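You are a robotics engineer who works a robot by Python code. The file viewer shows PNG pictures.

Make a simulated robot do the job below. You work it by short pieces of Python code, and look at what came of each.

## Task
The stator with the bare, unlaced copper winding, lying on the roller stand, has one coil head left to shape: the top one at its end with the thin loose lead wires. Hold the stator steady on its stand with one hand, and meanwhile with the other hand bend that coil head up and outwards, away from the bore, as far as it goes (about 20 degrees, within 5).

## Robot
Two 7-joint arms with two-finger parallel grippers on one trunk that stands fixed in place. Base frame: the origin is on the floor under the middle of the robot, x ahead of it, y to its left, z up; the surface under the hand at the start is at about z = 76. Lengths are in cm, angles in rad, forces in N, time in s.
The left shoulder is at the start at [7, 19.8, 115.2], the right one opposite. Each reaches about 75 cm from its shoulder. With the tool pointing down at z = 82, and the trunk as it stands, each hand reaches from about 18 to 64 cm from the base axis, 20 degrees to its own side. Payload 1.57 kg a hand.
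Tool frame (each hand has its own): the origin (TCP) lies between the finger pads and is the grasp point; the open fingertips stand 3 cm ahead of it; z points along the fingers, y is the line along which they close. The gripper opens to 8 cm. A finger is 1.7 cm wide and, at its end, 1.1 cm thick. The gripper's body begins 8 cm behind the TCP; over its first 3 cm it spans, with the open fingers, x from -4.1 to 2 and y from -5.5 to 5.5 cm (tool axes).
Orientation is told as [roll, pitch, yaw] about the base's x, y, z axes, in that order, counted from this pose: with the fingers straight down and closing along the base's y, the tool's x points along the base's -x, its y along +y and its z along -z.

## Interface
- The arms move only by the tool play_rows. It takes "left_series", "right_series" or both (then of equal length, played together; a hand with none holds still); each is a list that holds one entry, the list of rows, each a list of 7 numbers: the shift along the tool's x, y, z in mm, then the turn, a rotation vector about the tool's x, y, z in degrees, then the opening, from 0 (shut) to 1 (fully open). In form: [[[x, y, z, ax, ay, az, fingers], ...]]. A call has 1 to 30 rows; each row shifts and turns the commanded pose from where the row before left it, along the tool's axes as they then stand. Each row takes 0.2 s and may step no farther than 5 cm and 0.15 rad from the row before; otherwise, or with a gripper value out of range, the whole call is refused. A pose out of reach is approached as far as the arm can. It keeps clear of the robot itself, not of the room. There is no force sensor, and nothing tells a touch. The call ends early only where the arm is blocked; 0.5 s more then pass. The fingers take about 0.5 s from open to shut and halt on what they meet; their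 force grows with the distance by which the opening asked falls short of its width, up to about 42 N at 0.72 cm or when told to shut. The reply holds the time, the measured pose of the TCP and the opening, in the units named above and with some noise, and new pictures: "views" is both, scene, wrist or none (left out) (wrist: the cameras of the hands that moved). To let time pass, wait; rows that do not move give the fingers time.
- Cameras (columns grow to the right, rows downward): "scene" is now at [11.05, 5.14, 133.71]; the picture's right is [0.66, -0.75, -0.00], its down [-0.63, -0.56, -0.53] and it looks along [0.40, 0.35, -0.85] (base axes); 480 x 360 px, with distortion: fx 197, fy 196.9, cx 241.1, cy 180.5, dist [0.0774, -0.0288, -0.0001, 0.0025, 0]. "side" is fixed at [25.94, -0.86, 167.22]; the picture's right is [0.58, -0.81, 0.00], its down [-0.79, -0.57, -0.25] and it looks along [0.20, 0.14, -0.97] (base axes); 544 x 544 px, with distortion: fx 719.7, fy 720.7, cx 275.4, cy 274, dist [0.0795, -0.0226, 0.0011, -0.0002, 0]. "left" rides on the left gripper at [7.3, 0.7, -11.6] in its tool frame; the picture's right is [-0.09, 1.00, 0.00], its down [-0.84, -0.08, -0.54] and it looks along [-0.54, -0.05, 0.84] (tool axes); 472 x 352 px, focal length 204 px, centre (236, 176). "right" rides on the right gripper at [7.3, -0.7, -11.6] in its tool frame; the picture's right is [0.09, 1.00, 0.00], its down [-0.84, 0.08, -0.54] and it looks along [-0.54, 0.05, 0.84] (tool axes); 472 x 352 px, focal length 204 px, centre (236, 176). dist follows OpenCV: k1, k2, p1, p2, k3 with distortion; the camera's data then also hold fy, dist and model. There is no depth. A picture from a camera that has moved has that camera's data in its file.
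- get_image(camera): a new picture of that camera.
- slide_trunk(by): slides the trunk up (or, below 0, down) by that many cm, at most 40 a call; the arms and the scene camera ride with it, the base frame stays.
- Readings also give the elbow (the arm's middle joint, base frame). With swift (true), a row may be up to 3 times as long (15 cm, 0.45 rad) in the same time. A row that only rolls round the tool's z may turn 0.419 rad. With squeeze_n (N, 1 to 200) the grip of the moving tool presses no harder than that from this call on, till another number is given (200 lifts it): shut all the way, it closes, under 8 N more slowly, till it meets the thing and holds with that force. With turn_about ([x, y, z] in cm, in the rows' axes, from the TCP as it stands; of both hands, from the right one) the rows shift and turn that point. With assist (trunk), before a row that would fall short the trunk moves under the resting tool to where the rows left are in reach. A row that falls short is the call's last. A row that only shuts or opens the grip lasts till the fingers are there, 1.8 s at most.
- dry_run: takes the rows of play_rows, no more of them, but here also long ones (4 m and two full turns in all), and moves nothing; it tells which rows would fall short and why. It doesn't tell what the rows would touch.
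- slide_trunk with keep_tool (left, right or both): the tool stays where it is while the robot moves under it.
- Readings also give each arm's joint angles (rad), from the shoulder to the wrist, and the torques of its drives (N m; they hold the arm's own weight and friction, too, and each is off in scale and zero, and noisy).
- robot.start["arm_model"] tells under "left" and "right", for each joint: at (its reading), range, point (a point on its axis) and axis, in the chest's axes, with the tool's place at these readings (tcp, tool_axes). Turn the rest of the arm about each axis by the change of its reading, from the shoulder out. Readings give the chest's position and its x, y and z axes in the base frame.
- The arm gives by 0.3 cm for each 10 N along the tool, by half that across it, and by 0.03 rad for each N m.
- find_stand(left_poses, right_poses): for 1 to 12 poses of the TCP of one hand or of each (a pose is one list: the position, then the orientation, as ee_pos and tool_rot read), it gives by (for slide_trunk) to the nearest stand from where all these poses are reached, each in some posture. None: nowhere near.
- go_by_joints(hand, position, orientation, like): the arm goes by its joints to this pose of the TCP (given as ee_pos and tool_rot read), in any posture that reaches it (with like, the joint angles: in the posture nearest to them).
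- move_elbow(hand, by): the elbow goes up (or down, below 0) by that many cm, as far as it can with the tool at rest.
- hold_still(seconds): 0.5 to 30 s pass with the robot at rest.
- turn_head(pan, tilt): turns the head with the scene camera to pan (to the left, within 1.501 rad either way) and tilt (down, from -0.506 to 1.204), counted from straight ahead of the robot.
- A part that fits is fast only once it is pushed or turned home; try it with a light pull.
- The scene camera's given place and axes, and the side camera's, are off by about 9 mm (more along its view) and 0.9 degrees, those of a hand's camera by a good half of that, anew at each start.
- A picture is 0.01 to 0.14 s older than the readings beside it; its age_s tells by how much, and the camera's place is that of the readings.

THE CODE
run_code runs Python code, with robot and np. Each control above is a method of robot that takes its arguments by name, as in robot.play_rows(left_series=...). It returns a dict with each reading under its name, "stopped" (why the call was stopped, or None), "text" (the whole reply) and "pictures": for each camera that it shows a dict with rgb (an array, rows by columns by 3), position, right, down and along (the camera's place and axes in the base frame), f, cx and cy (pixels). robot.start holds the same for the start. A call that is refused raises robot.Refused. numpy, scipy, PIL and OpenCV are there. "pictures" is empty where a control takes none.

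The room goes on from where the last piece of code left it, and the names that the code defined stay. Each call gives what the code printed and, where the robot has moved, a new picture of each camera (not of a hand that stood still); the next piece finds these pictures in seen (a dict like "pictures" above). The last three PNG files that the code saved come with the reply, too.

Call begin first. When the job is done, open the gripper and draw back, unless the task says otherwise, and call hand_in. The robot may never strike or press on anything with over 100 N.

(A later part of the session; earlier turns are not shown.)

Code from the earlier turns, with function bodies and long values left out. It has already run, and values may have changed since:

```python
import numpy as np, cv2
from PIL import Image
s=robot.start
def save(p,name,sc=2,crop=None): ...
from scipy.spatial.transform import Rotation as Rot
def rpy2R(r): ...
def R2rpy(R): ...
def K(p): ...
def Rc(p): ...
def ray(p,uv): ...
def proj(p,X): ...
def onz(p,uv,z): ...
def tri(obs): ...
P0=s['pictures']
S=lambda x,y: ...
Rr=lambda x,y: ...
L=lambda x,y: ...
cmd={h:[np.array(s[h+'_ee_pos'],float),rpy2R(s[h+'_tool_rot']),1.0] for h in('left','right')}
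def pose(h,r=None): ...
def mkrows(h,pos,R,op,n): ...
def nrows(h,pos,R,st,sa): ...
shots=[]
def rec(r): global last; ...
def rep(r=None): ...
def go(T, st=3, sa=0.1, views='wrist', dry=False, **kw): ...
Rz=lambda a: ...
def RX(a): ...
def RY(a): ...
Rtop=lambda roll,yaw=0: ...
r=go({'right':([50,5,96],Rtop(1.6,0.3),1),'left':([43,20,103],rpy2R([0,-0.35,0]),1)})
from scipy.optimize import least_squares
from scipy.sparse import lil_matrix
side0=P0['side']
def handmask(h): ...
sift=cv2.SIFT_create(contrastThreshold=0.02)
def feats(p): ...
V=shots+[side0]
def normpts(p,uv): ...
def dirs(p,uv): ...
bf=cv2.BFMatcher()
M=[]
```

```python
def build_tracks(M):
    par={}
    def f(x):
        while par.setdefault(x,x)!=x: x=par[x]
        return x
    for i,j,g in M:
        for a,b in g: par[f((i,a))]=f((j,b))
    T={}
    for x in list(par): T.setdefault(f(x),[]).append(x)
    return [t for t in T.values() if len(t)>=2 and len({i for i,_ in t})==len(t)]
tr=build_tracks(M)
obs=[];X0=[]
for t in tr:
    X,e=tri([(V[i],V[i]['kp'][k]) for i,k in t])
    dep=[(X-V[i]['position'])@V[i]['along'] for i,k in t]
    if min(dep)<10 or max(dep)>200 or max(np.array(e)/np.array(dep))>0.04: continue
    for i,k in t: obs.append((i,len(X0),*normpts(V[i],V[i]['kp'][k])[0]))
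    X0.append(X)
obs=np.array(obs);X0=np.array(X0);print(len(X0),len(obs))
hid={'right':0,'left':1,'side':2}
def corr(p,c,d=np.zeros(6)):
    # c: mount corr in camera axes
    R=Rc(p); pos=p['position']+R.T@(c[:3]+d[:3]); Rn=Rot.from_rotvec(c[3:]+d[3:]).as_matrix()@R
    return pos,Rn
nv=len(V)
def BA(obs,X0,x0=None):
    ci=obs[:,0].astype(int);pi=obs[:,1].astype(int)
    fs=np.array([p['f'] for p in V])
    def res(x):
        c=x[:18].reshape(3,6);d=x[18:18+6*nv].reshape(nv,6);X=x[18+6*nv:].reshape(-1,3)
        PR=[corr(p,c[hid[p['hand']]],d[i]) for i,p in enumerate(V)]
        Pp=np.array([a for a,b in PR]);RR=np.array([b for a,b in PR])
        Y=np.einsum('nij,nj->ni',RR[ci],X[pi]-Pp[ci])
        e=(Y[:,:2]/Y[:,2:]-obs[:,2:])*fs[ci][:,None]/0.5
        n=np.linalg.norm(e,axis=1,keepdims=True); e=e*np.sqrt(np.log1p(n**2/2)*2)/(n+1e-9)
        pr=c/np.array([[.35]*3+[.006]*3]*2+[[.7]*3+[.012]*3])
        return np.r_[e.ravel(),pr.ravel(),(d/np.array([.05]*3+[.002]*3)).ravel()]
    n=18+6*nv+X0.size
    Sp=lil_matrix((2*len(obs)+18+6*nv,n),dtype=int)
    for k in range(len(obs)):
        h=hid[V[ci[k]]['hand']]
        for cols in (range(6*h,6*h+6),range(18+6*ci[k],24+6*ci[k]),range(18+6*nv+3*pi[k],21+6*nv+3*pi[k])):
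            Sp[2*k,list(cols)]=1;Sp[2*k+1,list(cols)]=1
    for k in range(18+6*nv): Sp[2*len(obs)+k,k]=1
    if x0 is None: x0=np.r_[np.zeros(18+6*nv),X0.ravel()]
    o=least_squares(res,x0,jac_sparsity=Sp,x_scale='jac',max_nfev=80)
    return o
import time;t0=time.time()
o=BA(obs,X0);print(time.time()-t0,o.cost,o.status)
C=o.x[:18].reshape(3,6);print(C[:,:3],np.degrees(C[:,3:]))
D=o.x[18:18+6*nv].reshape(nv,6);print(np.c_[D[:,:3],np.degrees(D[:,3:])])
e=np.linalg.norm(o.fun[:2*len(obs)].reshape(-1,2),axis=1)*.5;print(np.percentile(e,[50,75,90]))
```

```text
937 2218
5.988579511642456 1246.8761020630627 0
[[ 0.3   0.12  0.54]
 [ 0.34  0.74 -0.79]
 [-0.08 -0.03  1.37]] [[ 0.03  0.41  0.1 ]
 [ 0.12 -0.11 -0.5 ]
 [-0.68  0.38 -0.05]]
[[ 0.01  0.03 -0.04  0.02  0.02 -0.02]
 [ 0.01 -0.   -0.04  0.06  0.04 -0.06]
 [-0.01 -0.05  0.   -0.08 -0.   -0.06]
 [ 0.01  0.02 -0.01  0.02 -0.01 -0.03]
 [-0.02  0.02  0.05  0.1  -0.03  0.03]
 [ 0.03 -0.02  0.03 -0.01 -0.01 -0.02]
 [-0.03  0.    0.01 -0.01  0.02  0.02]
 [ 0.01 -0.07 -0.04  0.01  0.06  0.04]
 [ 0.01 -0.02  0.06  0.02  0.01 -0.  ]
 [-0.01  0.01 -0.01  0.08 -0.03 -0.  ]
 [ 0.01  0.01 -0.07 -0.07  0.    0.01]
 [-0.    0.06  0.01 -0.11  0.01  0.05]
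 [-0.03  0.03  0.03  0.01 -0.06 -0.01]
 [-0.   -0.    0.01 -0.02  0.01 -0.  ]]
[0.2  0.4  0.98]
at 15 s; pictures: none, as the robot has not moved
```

```python
from scipy.optimize._numdiff import approx_derivative, group_columns
import scipy.sparse as sp, scipy.sparse.linalg as spl
def BA2(V,obs,x0,iters=25):
    nv=len(V)
    ci=obs[:,0].astype(int);pi=obs[:,1].astype(int)
    fs=np.array([p['f'] for p in V])
    def res(x):
        c=x[:18].reshape(3,6);d=x[18:18+6*nv].reshape(nv,6);X=x[18+6*nv:].reshape(-1,3)
        PR=[corr(p,c[hid[p['hand']]],d[i]) for i,p in enumerate(V)]
        Pp=np.array([a for a,b in PR]);RR=np.array([b for a,b in PR])
        Y=np.einsum('nij,nj->ni',RR[ci],X[pi]-Pp[ci])
        e=(Y[:,:2]/Y[:,2:]-obs[:,2:])*fs[ci][:,None]/0.4
        pr=c/np.array([[.35]*3+[.006]*3]*2+[[.7]*3+[.012]*3])
        return np.r_[e.ravel(),pr.ravel(),(d/np.array([.05]*3+[.002]*3)).ravel()]
    n=len(x0);m=len(obs)
    Sp=lil_matrix((2*m+18+6*nv,n),dtype=int)
    for k in range(m):
        h=hid[V[ci[k]]['hand']]
        cols=[*range(6*h,6*h+6),*range(18+6*ci[k],24+6*ci[k]),*range(18+6*nv+3*pi[k],21+6*nv+3*pi[k])]
        Sp[2*k,cols]=1;Sp[2*k+1,cols]=1
    for k in range(18+6*nv): Sp[2*m+k,k]=1
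    Sp=Sp.tocsr();g=group_columns(Sp);x=x0.copy()
    for it in range(iters):
        r=res(x);J=approx_derivative(res,x,method='2-point',sparsity=(Sp,g))
        e2=(r[:2*m].reshape(-1,2)**2).sum(1);w=np.r_[np.repeat(1/(1+e2/2)**1.5,2),np.ones(18+6*nv)]
        H=(J.T@sp.diags(w)@J+sp.diags(np.r_[np.zeros(18+6*nv),np.full(n-18-6*nv,1e-2)])).tocsc()
        x=x-spl.spsolve(H,J.T@(w*r))
    lu=spl.splu(H);sd=np.sqrt(np.diag(lu.solve(np.eye(n)[:,:18])[:18]))
    return x,np.sqrt(e2)*.4,sd.reshape(3,6)
x,e,sd=BA2(V,obs,o.x)
C=x[:18].reshape(3,6);print(np.c_[C[:,:3],np.degrees(C[:,3:])]);print(np.c_[sd[:,:3],np.degrees(sd[:,3:])]);print(np.percentile(e,[50,75,90]))
D=x[18:18+6*nv].reshape(nv,6)
def cal(p,h=None,d=np.zeros(6)):
    h=h or p['hand'];pos,R=corr(p,C[hid[h]],d);q=dict(p);q.update(position=pos,right=R[0],down=R[1],along=R[2],hand=h);return q
VC=[cal(p,d=D[i]) for i,p in enumerate(V)]
def overlay(p,name,sc,crop,lines=(),pts=()):
    im=cv2.resize(np.ascontiguousarray(p['rgb'][crop[1]:crop[3],crop[0]:crop[2]]),None,fx=sc,fy=sc,interpolation=cv2.INTER_CUBIC)
    f=lambda X:((proj(p,X)-crop[:2]+.5)*sc-.5)
    cols=[(0,255,0),(0,255,255),(255,0,255),(255,255,0),(0,0,255),(255,0,0)]
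    for i,l in enumerate(lines): cv2.polylines(im,[np.round(f(l)).astype(np.int32)],False,cols[i%6],1,cv2.LINE_AA)
    for i,q in enumerate(pts):
        for u in f(q): cv2.circle(im,tuple(int(a) for a in u),3,cols[i%6],-1)
    if name: Image.fromarray(im).save(name)
    return im
ims=[]
for k in(6,8):
    p=VC[k];pe,Re=p['ee']
    ls=[pe+np.array([[.85,sg*4,3],[.85,sg*5.1,3],[-.85,sg*5.1,3],[-.85,sg*4,3],[.85,sg*4,3],[.85,sg*4,-5]])@Re.T for sg in(1,-1)]
    ims.append(overlay(p,None,6,(130,115,340,205),ls))
Image.fromarray(np.vstack(ims)).save('a.png')
```

```text
[[ 0.33  0.14  0.49  0.03  0.44  0.15]
 [ 0.37  0.66 -0.7   0.12 -0.16 -0.5 ]
 [-0.06  0.    1.18 -0.67  0.38  0.02]]
[[0.05 0.04 0.11 0.07 0.06 0.1 ]
 [0.13 0.08 0.11 0.11 0.11 0.1 ]
 [0.18 0.15 0.26 0.14 0.16 0.15]]
[0.16 0.38 1.97]
at 15 s; pictures: a.png
```

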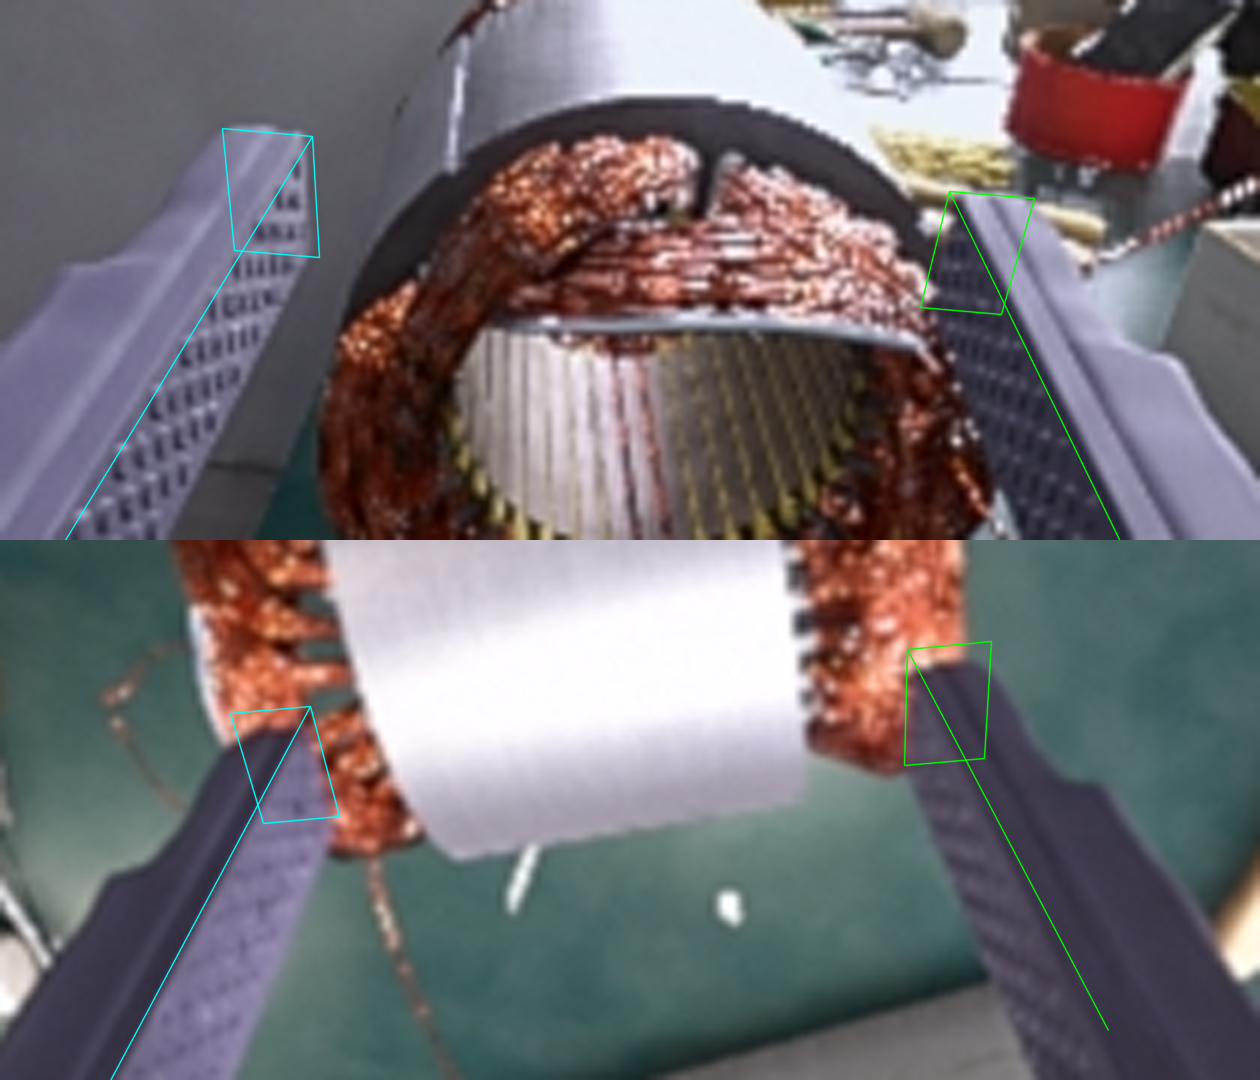

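```python
Z=lambda x,y,sc,ox=0,oy=0:(ox+(x+.5)/sc-.5,oy+(y+.5)/sc-.5)
S=lambda x,y:Z(x,y,4,80,60);Rr=lambda x,y:Z(x,y,5,272,40);L=lambda x,y:Z(x,y,5,100,30)
print('chip',tri([(VC[13],S(755,143)),(VC[0],Rr(430,677)),(VC[1],L(677,733)),(VC[5],Z(641,254,2))]))
print('groove lead',tri([(VC[13],S(505,660)),(VC[0],Rr(722,297)),(VC[1],L(255,367)),(VC[10],Z(638,186,3)),(VC[12],Z(705,241,3))]))
print('groove far',tri([(VC[13],S(210,490)),(VC[1],L(610,293)),(VC[10],Z(921,123,3)),(VC[12],Z(1008,182,3))]))
print('stand c',tri([(VC[13],S(570,893)),(VC[0],Rr(430,160)),(VC[6],Z(572,697,3))]))
print('stand c',tri([(VC[13],S(863,415)),(VC[0],Rr(322,572)),(VC[6],Z(910,697,3))]))
near=[(13,S(*a)) for a in[(475,790),(505,660),(560,545),(640,425),(700,362)]]+[(0,Rr(*a)) for a in[(680,195),(722,297),(715,400),(670,510),(600,575)]]+[(6,Z(*a,6,130,115)) for a in[(350,300),(450,172),(560,112),(660,97),(800,125),(900,200)]]+[(10,Z(*a,3)) for a in[(625,100),(638,186),(660,310),(685,400)]]+[(12,Z(*a,3)) for a in[(688,130),(705,241),(728,390)]]
far=[(13,S(*a)) for a in[(185,610),(210,490),(270,345),(340,245),(410,195)]]+[(10,Z(*a,3)) for a in[(905,30),(921,123),(931,250),(922,360)]]+[(12,Z(*a,3)) for a in[(990,60),(1008,182),(1010,270),(995,370)]]+[(1,L(*a)) for a in[(603,180),(610,293),(650,490),(685,620)]]+[(5,Z(*a,2)) for a in[(480,56),(430,74),(530,68)]]
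def frame(q):
    Rs=Rz(q[3]);return np.array(q[:3]),Rs
def circ(q,y,r,n=720):
    c,Rs=frame(q);a=np.linspace(0,2*np.pi,n);return c+np.c_[r*np.cos(a),np.full(n,y),r*np.sin(a)]@Rs.T
def dpoly(P,u):
    a,b=P[:-1],P[1:];t=np.clip(((u-a)*(b-a)).sum(1)/((b-a)**2).sum(1),0,1);return np.linalg.norm(a+t[:,None]*(b-a)-u,axis=1).min()
def rf(q): return [dpoly(proj(VC[i],circ(q,0,q[4])),np.array(u)) for i,u in near]+[dpoly(proj(VC[i],circ(q,q[5],q[4])),np.array(u)) for i,u in far]
oo=least_squares(rf,[47,20,85.5,0,8,10],loss='soft_l1');Q=oo.x;print(Q.round(3).tolist(),oo.fun)
ls=[circ(Q,0,Q[4]),circ(Q,Q[5],Q[4]),circ(Q,0,4.8)]
a=overlay(VC[13],None,3,(80,60,320,300),ls);b=overlay(VC[7],None,4,(150,100,330,280),ls);c=overlay(VC[3],None,4,(180,10,360,190),ls);d=overlay(VC[11],None,4,(150,90,330,270),ls)
Image.fromarray(np.vstack([np.hstack([a,b]),np.hstack([c,d])])).save('a.png')
```

```text
chip (array([65.44, 29.6 , 76.09]), [0.07, 0.01, 0.04, 0.04])
groove lead (array([42.15, 20.62, 92.32]), [0.24, 0.12, 0.17, 0.17, 0.08])
groove far (array([41.36, 30.27, 92.14]), [0.24, 0.11, 0.09, 0.05])
stand c (array([40.06, 18.3 , 77.77]), [0.11, 0.28, 0.19])
stand c (array([58.84, 20.35, 77.58]), [0.06, 0.05, 0.01])
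[46.979, 21.024, 86.553, 0.091, 7.624, 9.762] [0.5  0.4  0.41 0.03 0.14 0.94 0.2  0.06 0.23 0.95 0.27 0.53 0.02 0.13
 0.38 0.74 0.24 0.8  0.03 0.1  0.87 0.39 1.14 0.32 1.64 0.05 0.87 0.18
 0.07 1.   0.22 1.47 1.37 1.65 0.45 0.86 1.23 0.1  0.58 0.84 1.12 0.19
 1.12]
at 15 s; pictures: a.png
```

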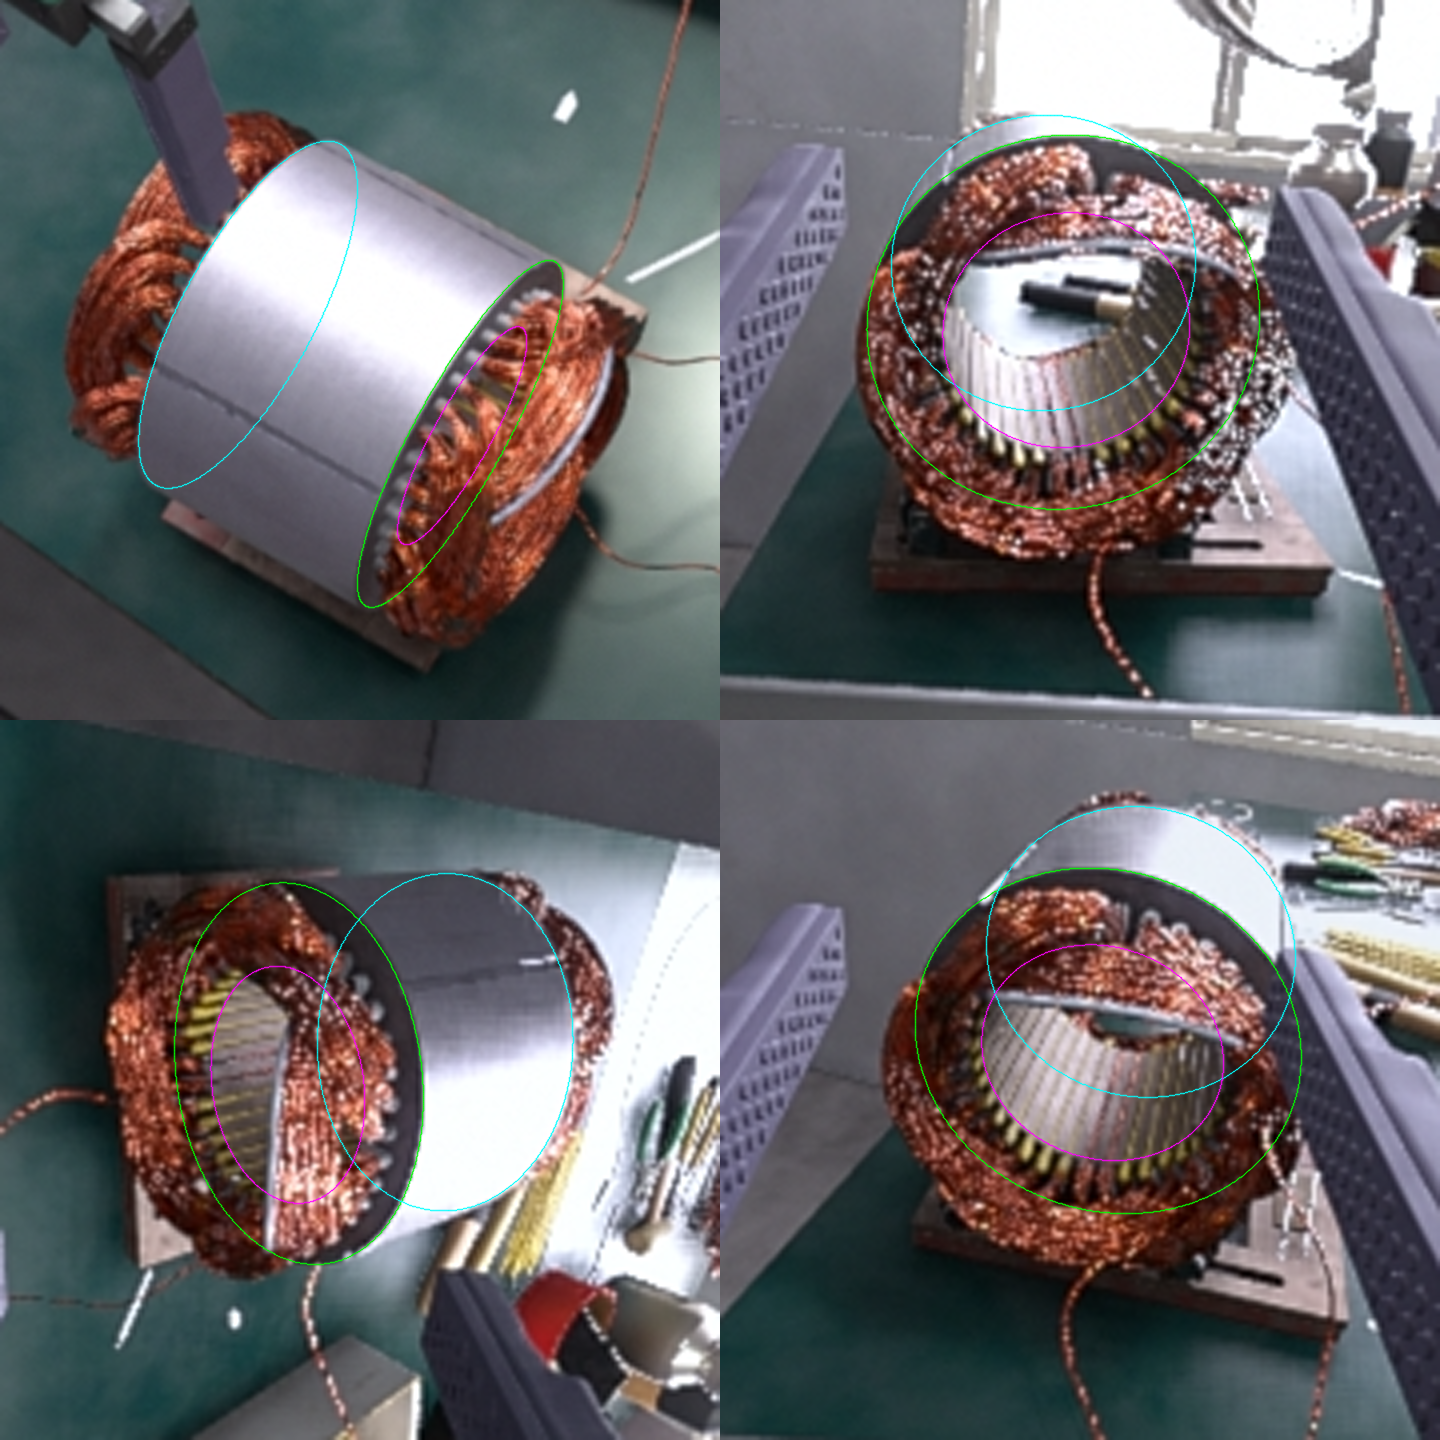

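```python
c0,Rs=frame(Q)
W=lambda X:c0+np.array(X,float)@Rs.T
Lc=lambda X:(np.array(X,float)-c0)@Rs
sl=[(13,S(*a)) for a in[(662,693),(700,666),(740,622),(775,572),(800,525),(812,480)]]+[(0,Rr(*a)) for a in[(555,330),(522,375),(495,425),(472,485),(459,545)]]+[(6,Z(*a,6,130,115)) for a in[(510,324),(600,326),(700,320),(800,325),(900,340)]]+[(7,Z(*a,6,150,100)) for a in[(400,385),(480,376),(580,368),(680,375),(760,403)]]+[(11,Z(a[0]-720,a[1]-720,4,150,90)) for a in[(1015,998),(1080,1003),(1150,1012),(1230,1040)]]+[(3,Z(a[0],a[1]-720,4,180,10)) for a in[(286,1050),(279,1100),(274,1170),(271,1230)]]+[(5,Z(*a,2)) for a in[(445,242),(480,246),(520,246),(555,248)]]
uu=np.linspace(-4.5,6.5,111)
def curve(k): return W(np.c_[uu,np.polyval(k[:4],uu/5),np.polyval(k[4:],uu/5)])
o2=least_squares(lambda k:[dpoly(proj(VC[i],curve(k)),np.array(u)) for i,u in sl],[0,1,0,-4.5,0,0,0,2.5],loss='soft_l1');print(o2.fun)
k0=o2.x;print(Lc(curve(k0))[::10])
Xs=Lc(x[18+6*nv:].reshape(-1,3));m=(np.abs(Xs[:,0])<9)&(Xs[:,1]<0.5)&(Xs[:,1]>-7)&(Xs[:,2]>0)&(Xs[:,2]<8);print(Xs[m][np.argsort(Xs[m][:,0])])
ims=[overlay(VC[i],None,sc,cr,[curve(k0)],[curve(k0)[5::10],curve(k0)[45:46]]) for i,sc,cr in[(13,5,(180,130,324,274)),(7,6,(180,120,300,240)),(5,6,(180,60,300,180)),(9,6,(175,115,295,235))]]
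Image.fromarray(np.vstack([np.hstack(ims[:2]),np.hstack(ims[2:])])).save('a.png')
```

```text
[0.49 0.79 0.11 0.05 0.51 0.12 1.06 0.4  0.05 0.33 0.5  0.23 0.07 0.51
 0.25 0.16 0.48 0.54 0.51 0.45 0.05 0.29 0.02 0.26 0.06 0.77 0.91 0.68
 0.47 0.5  0.11 0.35 0.81]
[[-4.5  -2.83  3.49]
 [-3.5  -3.52  3.82]
 [-2.5  -4.04  4.14]
 [-1.5  -4.42  4.42]
 [-0.5  -4.66  4.63]
 [ 0.5  -4.77  4.77]
 [ 1.5  -4.75  4.79]
 [ 2.5  -4.62  4.69]
 [ 3.5  -4.38  4.44]
 [ 4.5  -4.05  4.01]
 [ 5.5  -3.62  3.39]
 [ 6.5  -3.12  2.55]]
[[-7.29 -2.31  2.51]
 [-6.22 -0.74  3.25]
 [-5.58  0.22  5.63]
 [-5.4  -3.86  2.28]
 [-5.23  0.18  4.86]
 [-5.21 -0.16  5.68]
 [-4.9  -0.27  5.4 ]
 [-4.19 -1.64  2.33]
 [-4.05 -2.96  3.1 ]
 [-3.98 -2.14  1.07]
 [-3.93 -2.57  4.35]
 [-3.88 -3.78  3.47]
 [-3.79 -4.05  2.88]
 [-3.61 -0.03  7.05]
 [-3.1  -0.08  7.35]
 [-3.07 -1.56  4.38]
 [-2.71 -0.66  6.09]
 [-2.33  0.28  5.93]
 [-1.82 -0.34  7.39]
 [-1.35 -4.57  4.25]
 [-1.28 -0.34  7.03]
 [-0.9  -0.38  6.9 ]
 [-0.18 -0.64  1.25]
 [-0.06 -0.44  6.77]
 [ 0.   -0.42  6.64]
 [ 0.11 -0.01  6.72]
 [ 0.12 -0.09  6.32]
 [ 0.18 -2.59  7.  ]
 [ 0.8  -3.94  2.02]
 [ 0.95 -0.53  6.73]
 [ 1.18  0.07  6.2 ]
 [ 1.23  0.01  6.15]
 [ 1.45  0.21  6.34]
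 [ 1.64 -0.14  6.31]
 [ 1.67 -4.04  5.59]
 [ 2.21  0.18  6.16]
 [ 2.28 -0.16  5.3 ]
 [ 2.29  0.03  5.84]
 [ 2.3   0.06  5.83]
 [ 2.6  -2.03  1.44]
 [ 2.89 -0.73  6.28]
 [ 2.9  -2.16  2.3 ]
 [ 2.92  0.37  5.33]
 [ 2.96  0.41  5.34]
 [ 3.43 -1.99  0.45]
 [ 3.68 -3.71  3.52]
 [ 3.81 -4.78  2.09]
 [ 4.44  0.31  4.24]
 [ 4.75 -0.39  4.55]
 [ 5.76 -0.78  4.34]
 [ 6.25 -1.98  4.75]
 [ 6.71 -0.33  3.37]
 [ 6.71 -0.33  3.37]
 [ 7.28 -2.25  5.39]
 [ 8.44 -2.31  5.15]
 [ 8.44 -2.31  5.15]
 [ 8.73 -1.29  3.58]]
at 15 s; pictures: a.png
```

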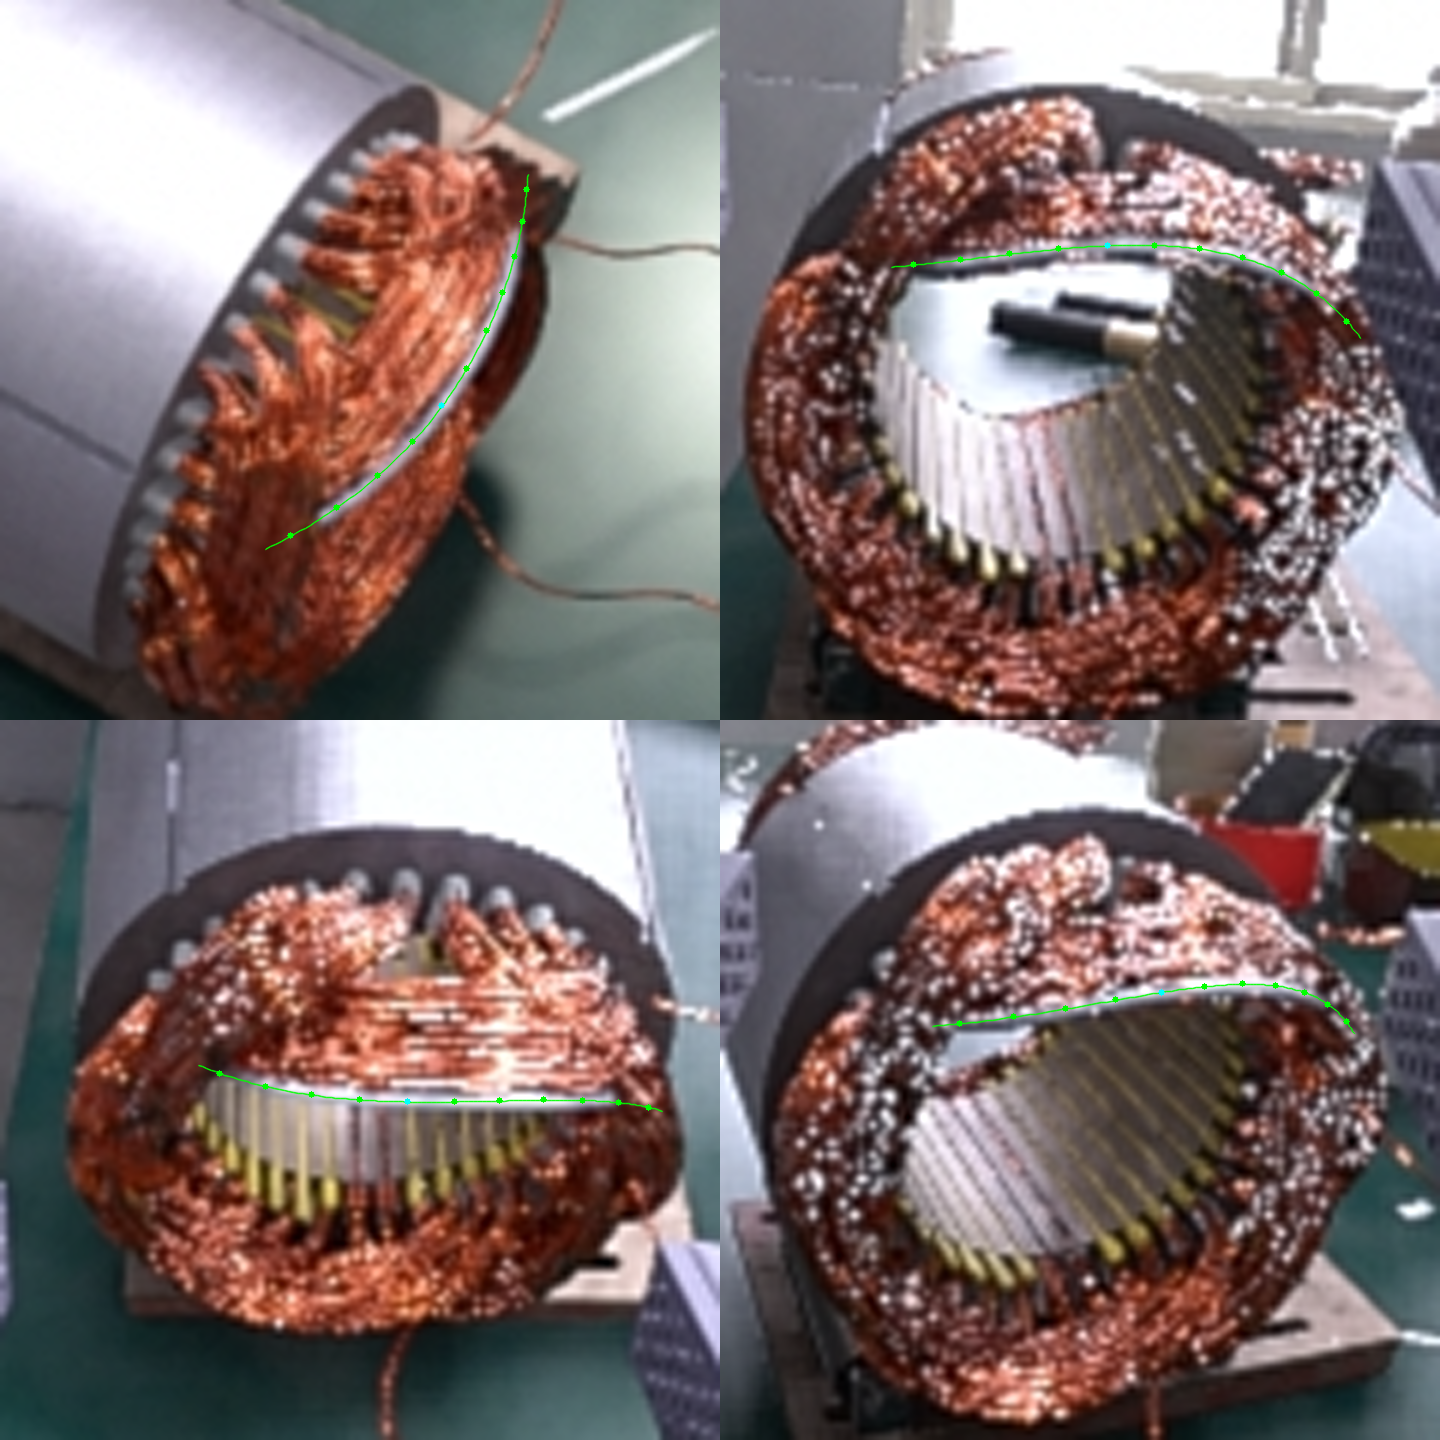

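```python
RL=rpy2R([0,0,-np.pi/2+Q[3]])
print('wire ends',tri([(VC[13],S(1125,798)),(VC[0],Rr(172,403))]),tri([(VC[13],S(1135,783)),(VC[0],Rr(127,409))]))
go({'left':(W([0,4,17]),RL,0.875)},dry=True)
RRt=lambda down=0:Rtop(np.pi/2-np.radians(down),Q[3])
r=go({'left':(W([0,4,17]),RL,0.875),'right':(W([0.8,-14,7]),RRt(0),1)});rep()
r=go({'left':(W([0,4,13]),RL,0.875)},st=1,views='both');rep();print(r['text'])
```

```text
wire ends (array([47.37,  4.71, 93.13]), [0.81, 0.81]) (array([49.44,  5.13, 87.63]), [0.93, 0.93])
every row is in reach
left [ 46.31  24.89 103.71] [0.002, 0.002, -1.481] op 7.01 err [-0.31 -0.12  0.16] [ 0.12 -0.1  -0.06] tq [9.19, 3.84, 5.31, -2.72, -0.88, 0.07, -0.03]
right [48.82  7.22 93.7 ] [2.206, 1.569, 0.724] op 8.01 err [-0.23  0.07  0.15] [ 0.07 -0.08 -0.12] tq [11.65, -0.91, 5.72, 4.97, 0.72, 0.31, -0.03]
left [46.35 24.92 99.64] [0.004, 0.005, -1.48] op 7.01 err [-0.27 -0.09  0.09] [ 0.31 -0.2  -0.01] tq [8.53, 3.17, 5.35, -3.04, -0.85, 0.07, -0.12]
right [48.81  7.25 93.71] [2.195, 1.569, 0.714] op 8.01 err [-0.24  0.1   0.16] [ 0.07 -0.08 -0.06] tq [10.81, -0.47, 5.75, 5.1, 0.71, 0.36, -0.07]
time_s: 19.5
left_ee_pos: [46.35, 24.92, 99.64]
left_tool_rot: [0.004, 0.005, -1.48]
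left_opening: 7.01
left_joint angles: [-0.719, 2.265, 0.737, 1.911, 2.012, -1.314, -0.724]
left_joint torques: [8.53, 3.17, 5.35, -3.04, -0.85, 0.07, -0.12]
left_elbow: [19.86, 37.77, 126.71]
right_ee_pos: [48.81, 7.25, 93.71]
right_tool_rot: [2.195, 1.569, 0.714]
right_opening: 8.01
right_joint angles: [0.757, 0.351, -1.07, 0.986, -0.578, 1.134, -1.894]
right_joint torques: [10.81, -0.47, 5.75, 5.1, 0.71, 0.36, -0.07]
right_elbow: [24.77, -26.14, 98.12]
left joints allow a turn about the tool's z of: [2.269, -3.84]
trunk travel left (down, up): [-72.5, 21.5]
chest position: [0.37, 0.11, 114.99]
chest axes: [[1.0, 0.0, -0.0029], [0.0, 1.0, -0.0006], [0.0029, 0.0006, 1.0]]
head pan, tilt: [0.724, 1.007]
at 19 s; pictures: scene, right, left, side
```

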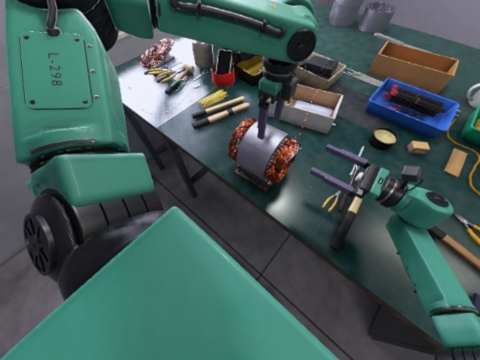

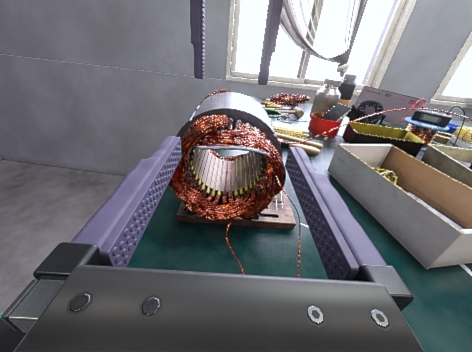

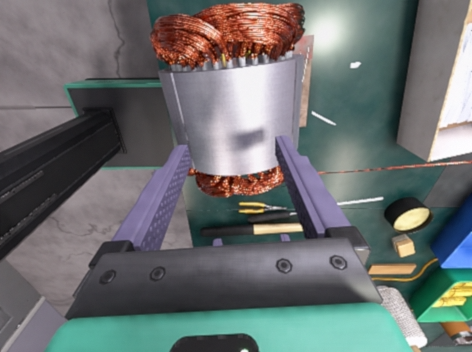

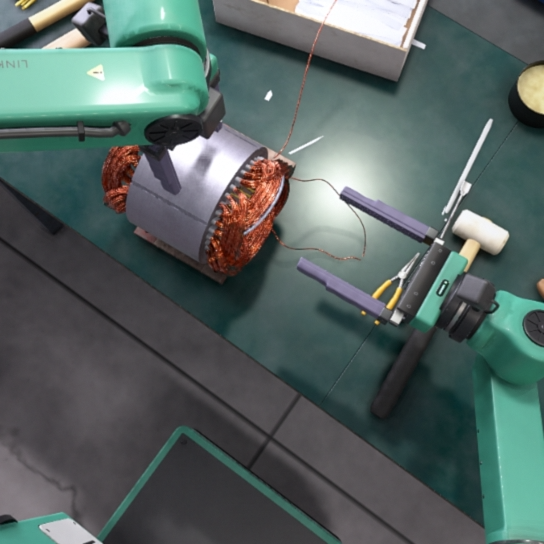

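```python
X,e=tri([(VC[13],S(1128,792)),(VC[5],Z(542,458,2)),(VC[10],Z(470,318,3)),(VC[12],Z(492,302,3))]);print('wire ends',X,e,Lc(X))
X,e=tri([(VC[13],S(960,757)),(VC[5],Z(510,390,2)),(VC[12],Z(545,270,3))]);print('wire mid',X,e,Lc(X))
AM=s['arm_model']
def jac(h,r):
    m=AM[h];q=np.array(r[h+'_joint angles'])-m['at'];R=np.eye(3);t=np.zeros(3);A=[];Pn=[]
    for a,p,d in zip(m['axis'],m['point'],q):
        a=np.array(a)/np.linalg.norm(a);p=np.array(p);A.append(R@a);Pn.append(R@p+t)
        Rj=Rot.from_rotvec(a*d).as_matrix();t=t+R@(p-Rj@p);R=R@Rj
    tcp=R@np.array(m['tcp'])+t
    return np.array([np.cross(a,(tcp-p)/100) for a,p in zip(A,Pn)]),np.array(A)
def still(n=4):
    rs=[robot.hold_still(seconds=0.5) for _ in range(n)];r=dict(rs[-1])
    for h in('left','right'):
        for k in('_joint torques','_ee_pos','_joint angles'): r[h+k]=np.mean([a[h+k] for a in rs],0)
    return r
def force(h,r,r0,ahead=3):
    Jv,A=jac(h,r);Jv=Jv+np.cross(A,pose(h,r)[1][:,2]*ahead/100)
    dt=np.array(r[h+'_joint torques'])-r0[h+'_joint torques']
    w=np.array([1,1,1,1,3,3,3.])
    return np.linalg.lstsq(Jv*w[:,None],dt*w,rcond=None)[0]
ref={k:cal(p,k) for k,p in r['pictures'].items() if k in hid}
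pe,Re=ref['left']['ee']
ls=[circ(Q,0,Q[4]),circ(Q,Q[5],Q[4]),curve(k0)]+[pe+np.array([[.85,sg*3.5,3],[.85,sg*4.6,3],[-.85,sg*4.6,3],[-.85,sg*3.5,3],[.85,sg*3.5,3]])@Re.T for sg in(1,-1)]
a=overlay(ref['right'],None,5,(150,50,320,240),ls);b=overlay(ref['left'],None,5,(145,10,315,200),ls[:3])
Image.fromarray(np.hstack([a,b])).save('a.png')
```

```text
wire ends [53.73  6.09 75.55] [0.04, 0.17, 0.13, 0.08] [  5.37 -15.48 -11.  ]
wire mid [50.45 11.02 78.6 ] [0.29, 0.21, 0.24] [  2.54 -10.28  -7.95]
Traceback (most recent call last):
  File "code12", line 24, in <module>
    a=overlay(ref['right'],None,5,(150,50,320,240),ls);b=overlay(ref['left'],None,5,(145,10,315,200),ls[:3])
              ~~~^^^^^^^^^
KeyError: 'right'
at 19 s; pictures: none, as the robot has not moved
```

```python
def snap(k):
    r=robot.get_image(camera=k);p=r['pictures'][k]
    return cal(p,k)
ref={k:snap(k) for k in('right','left','side')}
pe,Re=pose('left')
ls=[circ(Q,0,Q[4]),circ(Q,Q[5],Q[4]),curve(k0)]+[pe+np.array([[.85,sg*3.5,3],[.85,sg*4.6,3],[-.85,sg*4.6,3],[-.85,sg*3.5,3],[.85,sg*3.5,3]])@Re.T for sg in(1,-1)]
a=overlay(ref['right'],None,5,(150,50,320,240),ls);b=overlay(ref['left'],None,5,(145,10,315,200),ls[:3])
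Image.fromarray(np.hstack([a,b])).save('a.png')
```

```text
at 19 s; pictures: a.png
```

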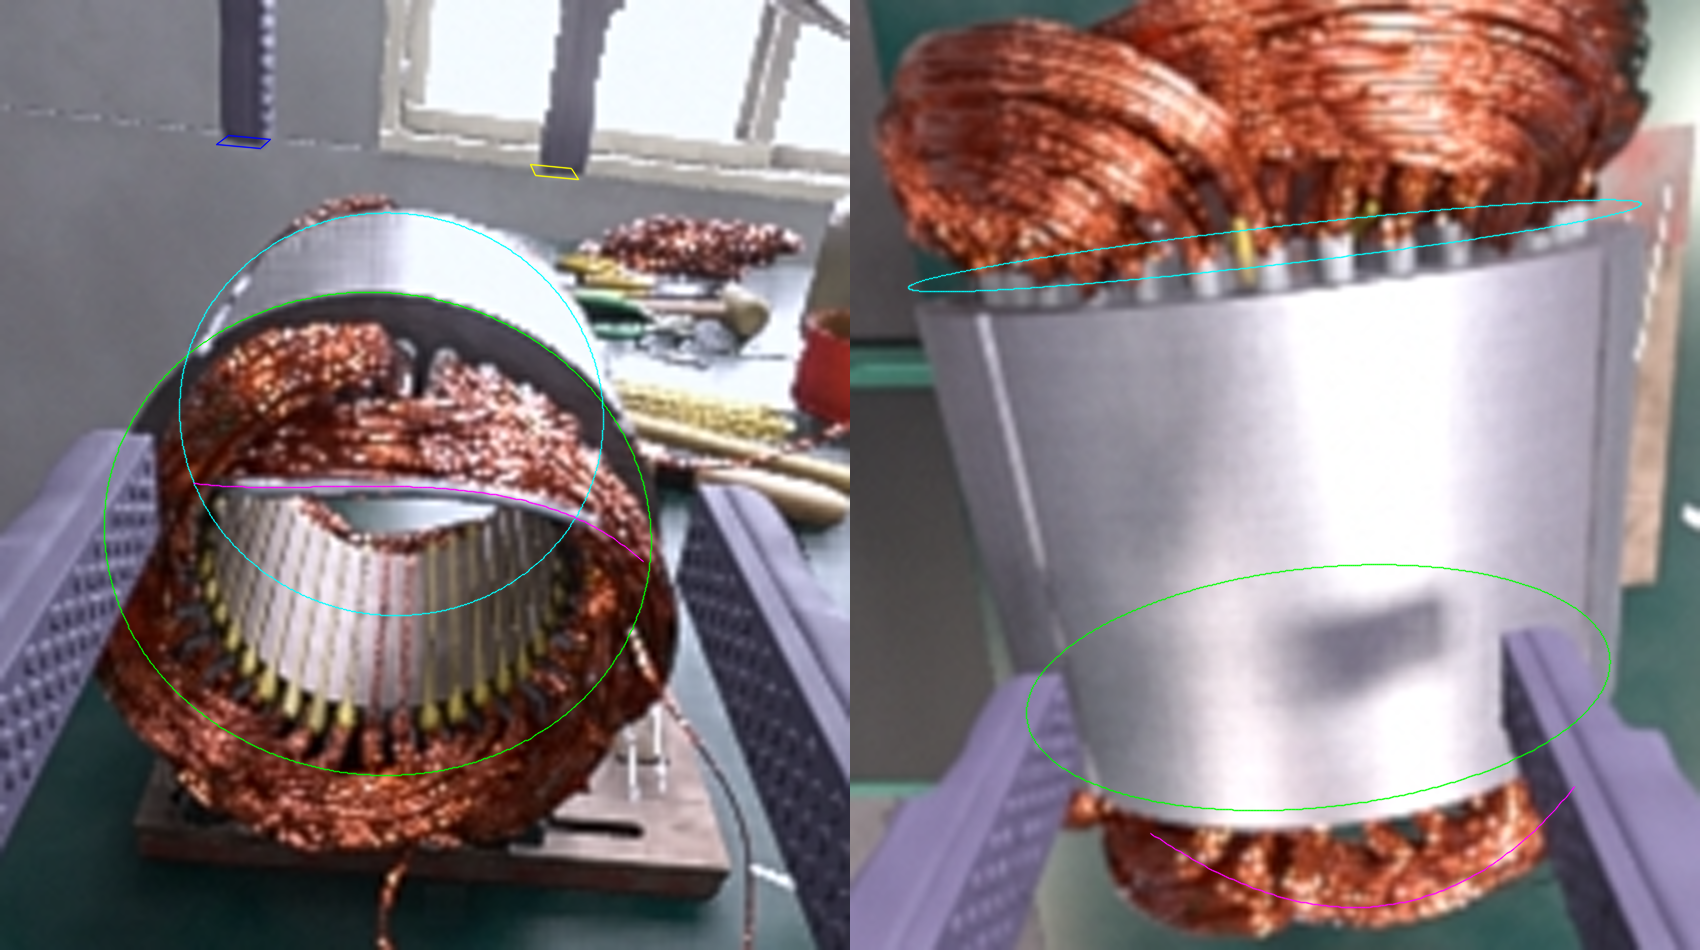

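```python
r=go({'left':(W([0.15,4,11.2]),RL,0.875)},st=0.6,views='none')
r=go({'left':(W([0.15,4,10.7]),RL,0.875)},st=0.3,views='none')
L0=still(3);eL0=pose('left',L0)[0]-cmd['left'][0];print(eL0)
for z in np.arange(10.4,8.3,-0.2):
    r=go({'left':(W([0.15,4,z]),RL,0.875)},st=0.1,views='none');rr=still(2)
    d=pose('left',rr)[0]-cmd['left'][0]-eL0;F=force('left',rr,L0)
    print(round(z,2),Lc(pose('left',rr)[0]),'defl',d,'F',F,'op',rr['left_opening'],rr['left_tool_rot'])
    if d[2]>0.3 or F[2]<-14 or r['stopped']: break
```

```text
[-0.33  0.04  0.09]
10.4 [-0.16  4.05 10.49] defl [ 0.02 -0.01 -0.  ] F [0.   0.02 0.09] op 7.01 [0.004, 0.003, -1.478]
10.2 [-0.21  3.97 10.29] defl [-0.03 -0.1  -0.  ] F [ 0.06 -0.02  0.01] op 7.01 [0.004, 0.003, -1.48]
10.0 [-0.1   4.06 10.04] defl [ 0.07  0.   -0.05] F [ 0.06 -0.03 -0.08] op 7.01 [0.004, 0.003, -1.48]
9.8 [-0.14  3.99  9.93] defl [ 0.04 -0.08  0.04] F [ 0.03 -0.06  0.01] op 7.01 [0.004, 0.003, -1.48]
9.6 [-0.21  3.9   9.85] defl [-0.02 -0.17  0.16] F [-0.61 -0.99 -3.07] op 7.01 [0.009, 0.004, -1.479]
9.4 [-0.09  3.81  9.85] defl [ 0.1  -0.25  0.36] F [-1.94 -1.7  -7.31] op 7.02 [0.018, 0.002, -1.479]
at 33 s; pictures: scene, right, left, side
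```

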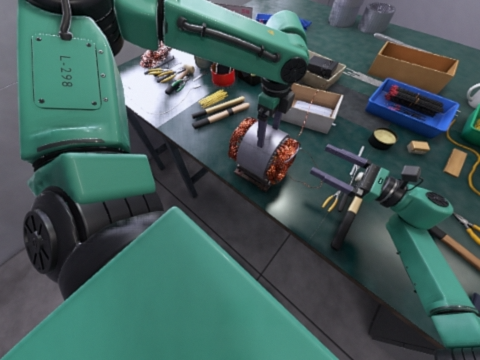

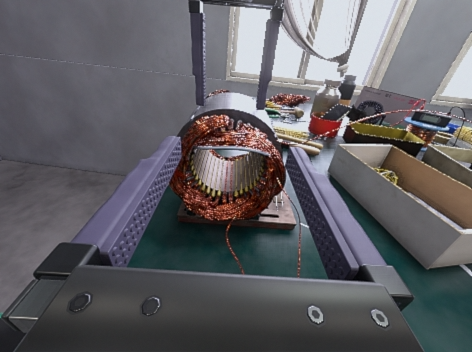

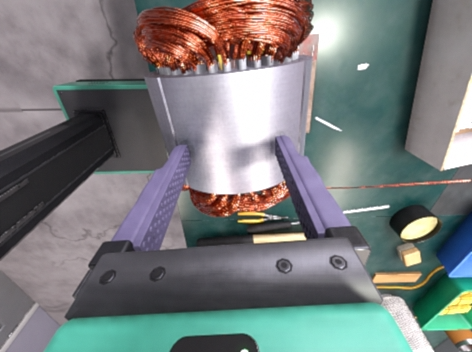

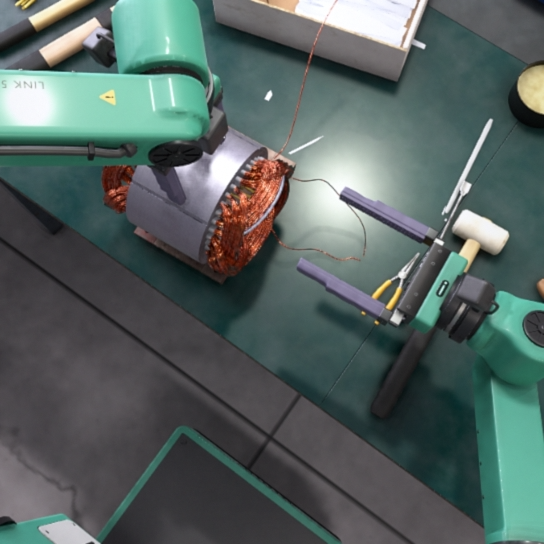

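```python
def lstat():
    rr=still(2);d=pose('left',rr)[0]-cmd['left'][0]-eL0;F=force('left',rr,L0)
    print('L',Lc(pose('left',rr)[0]),'defl',d,'F',F,'op',rr['left_opening'],rr['left_tool_rot']);return F
for z,y in((9.1,4.15),(8.8,4.3)):
    r=go({'left':(W([0.15,y,z]),RL,0.875)},st=0.1,views='none');F=lstat()
    if F[2]<-24:break
r=go({'left':(None,None,0.83)},views='none',squeeze_n=12);lstat();lstat()
a=overlay(snap('right'),None,5,(150,50,320,240),ls[:3]);b=overlay(snap('side'),None,5,(130,100,300,290),ls[:3])
Image.fromarray(np.hstack([a,b])).save('a.png')
```

```text
L [-0.05  3.82  9.83] defl [ 0.16 -0.39  0.64] F [ -1.86   0.89 -13.19] op 7.04 [0.019, 0.0, -1.481]
L [-0.07  3.82  9.82] defl [ 0.15 -0.53  0.93] F [ -3.48   2.66 -18.35] op 7.03 [0.022, 0.001, -1.481]
L [-0.05  3.84  9.83] defl [ 0.17 -0.52  0.94] F [ -2.61   1.35 -18.89] op 7.0 [0.021, -0.002, -1.482]
L [-0.05  3.84  9.83] defl [ 0.17 -0.52  0.94] F [ -2.66   1.31 -18.78] op 7.0 [0.021, -0.002, -1.482]
at 41 s; pictures: scene, right, side, a.png
```

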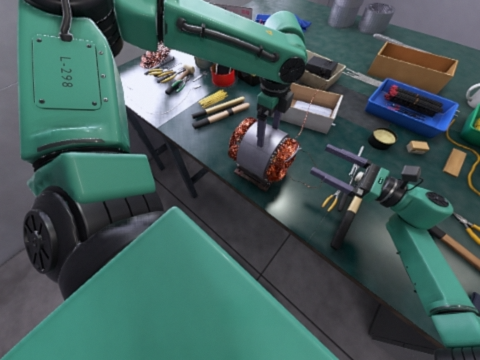

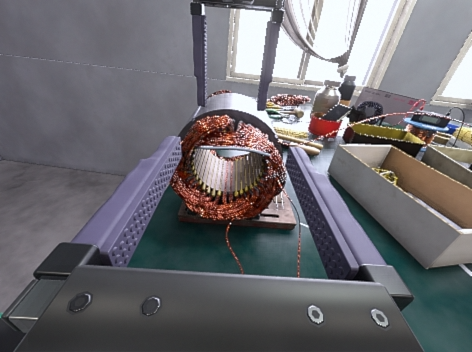

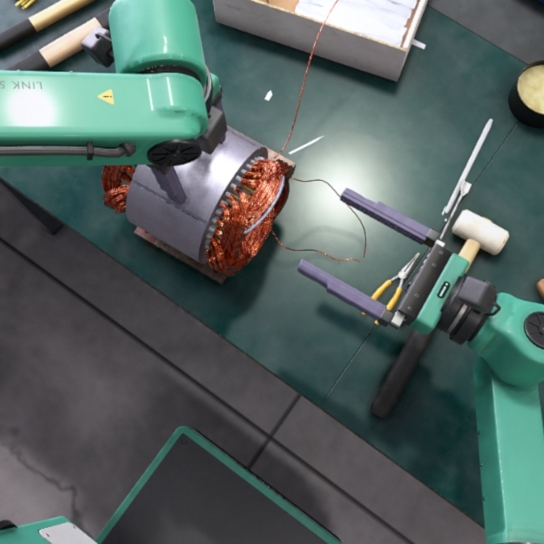

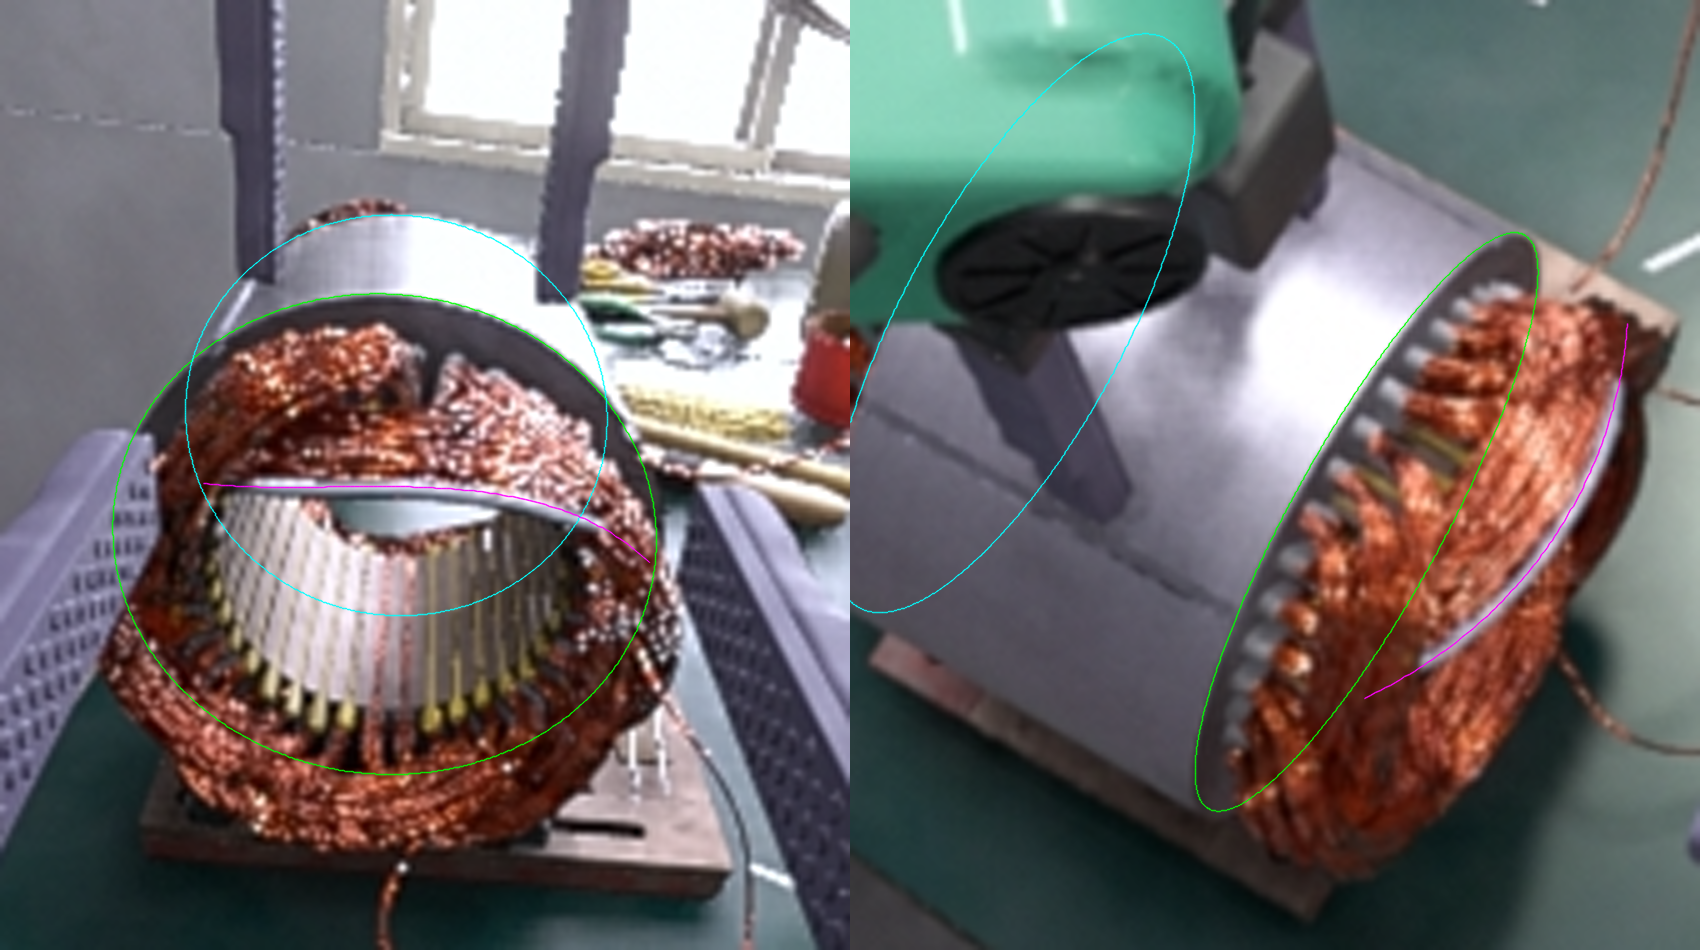

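```python
RR=RRt(8)
r=go({'right':(None,None,0.0)},views='none',squeeze_n=20)
go({'right':(W([1.0,-5.0,2.2]),RR,0)},dry=True)
r=go({'right':(W([1.0,-10,2.7]),RR,0)},st=1.0,views='wrist');rep()
print(Lc(pose('right')[0]));lstat()
def fing(h='right',op=0):
    pe,Re=pose(h);return [pe+np.array([[.85,1.1+op,-3],[.85,1.1+op,3],[.85,-1.1-op,3],[.85,-1.1-op,-3]])@Re.T]
def look(name='a.png',extra=()):
    pr,ps=snap('right'),snap('side')
    a=overlay(pr,None,5,(150,30,320,220),ls[:3]+fing()+list(extra));b=overlay(ps,None,5,(160,110,330,300),ls[:3]+fing()+list(extra))
    Image.fromarray(np.hstack([a,b])).save(name);return pr,ps
look();
```

```text
every row is in reach
left [46.57 24.84 96.4 ] [0.022, 0.001, -1.483] op 6.93 err [-0.17 -0.48  1.05] [ 0.17 -1.25 -0.18] tq [1.19, 2.69, -1.23, 0.29, 0.55, -0.76, -0.1]
right [48.63 10.99 89.34] [0.024, 1.438, -1.452] op 0.02 err [-0.25 -0.17  0.09] [ 0.41 -0.14  0.23] tq [11.59, -1.2, 5.82, 4.97, 0.75, 0.34, 0.02]
[  0.73 -10.14   2.79]
L [-0.06  3.84  9.85] defl [ 0.16 -0.52  0.96] F [ -2.53   1.55 -18.79] op 6.93 [0.022, 0.001, -1.483]
at 48 s; pictures: scene, right, side, a.png
```

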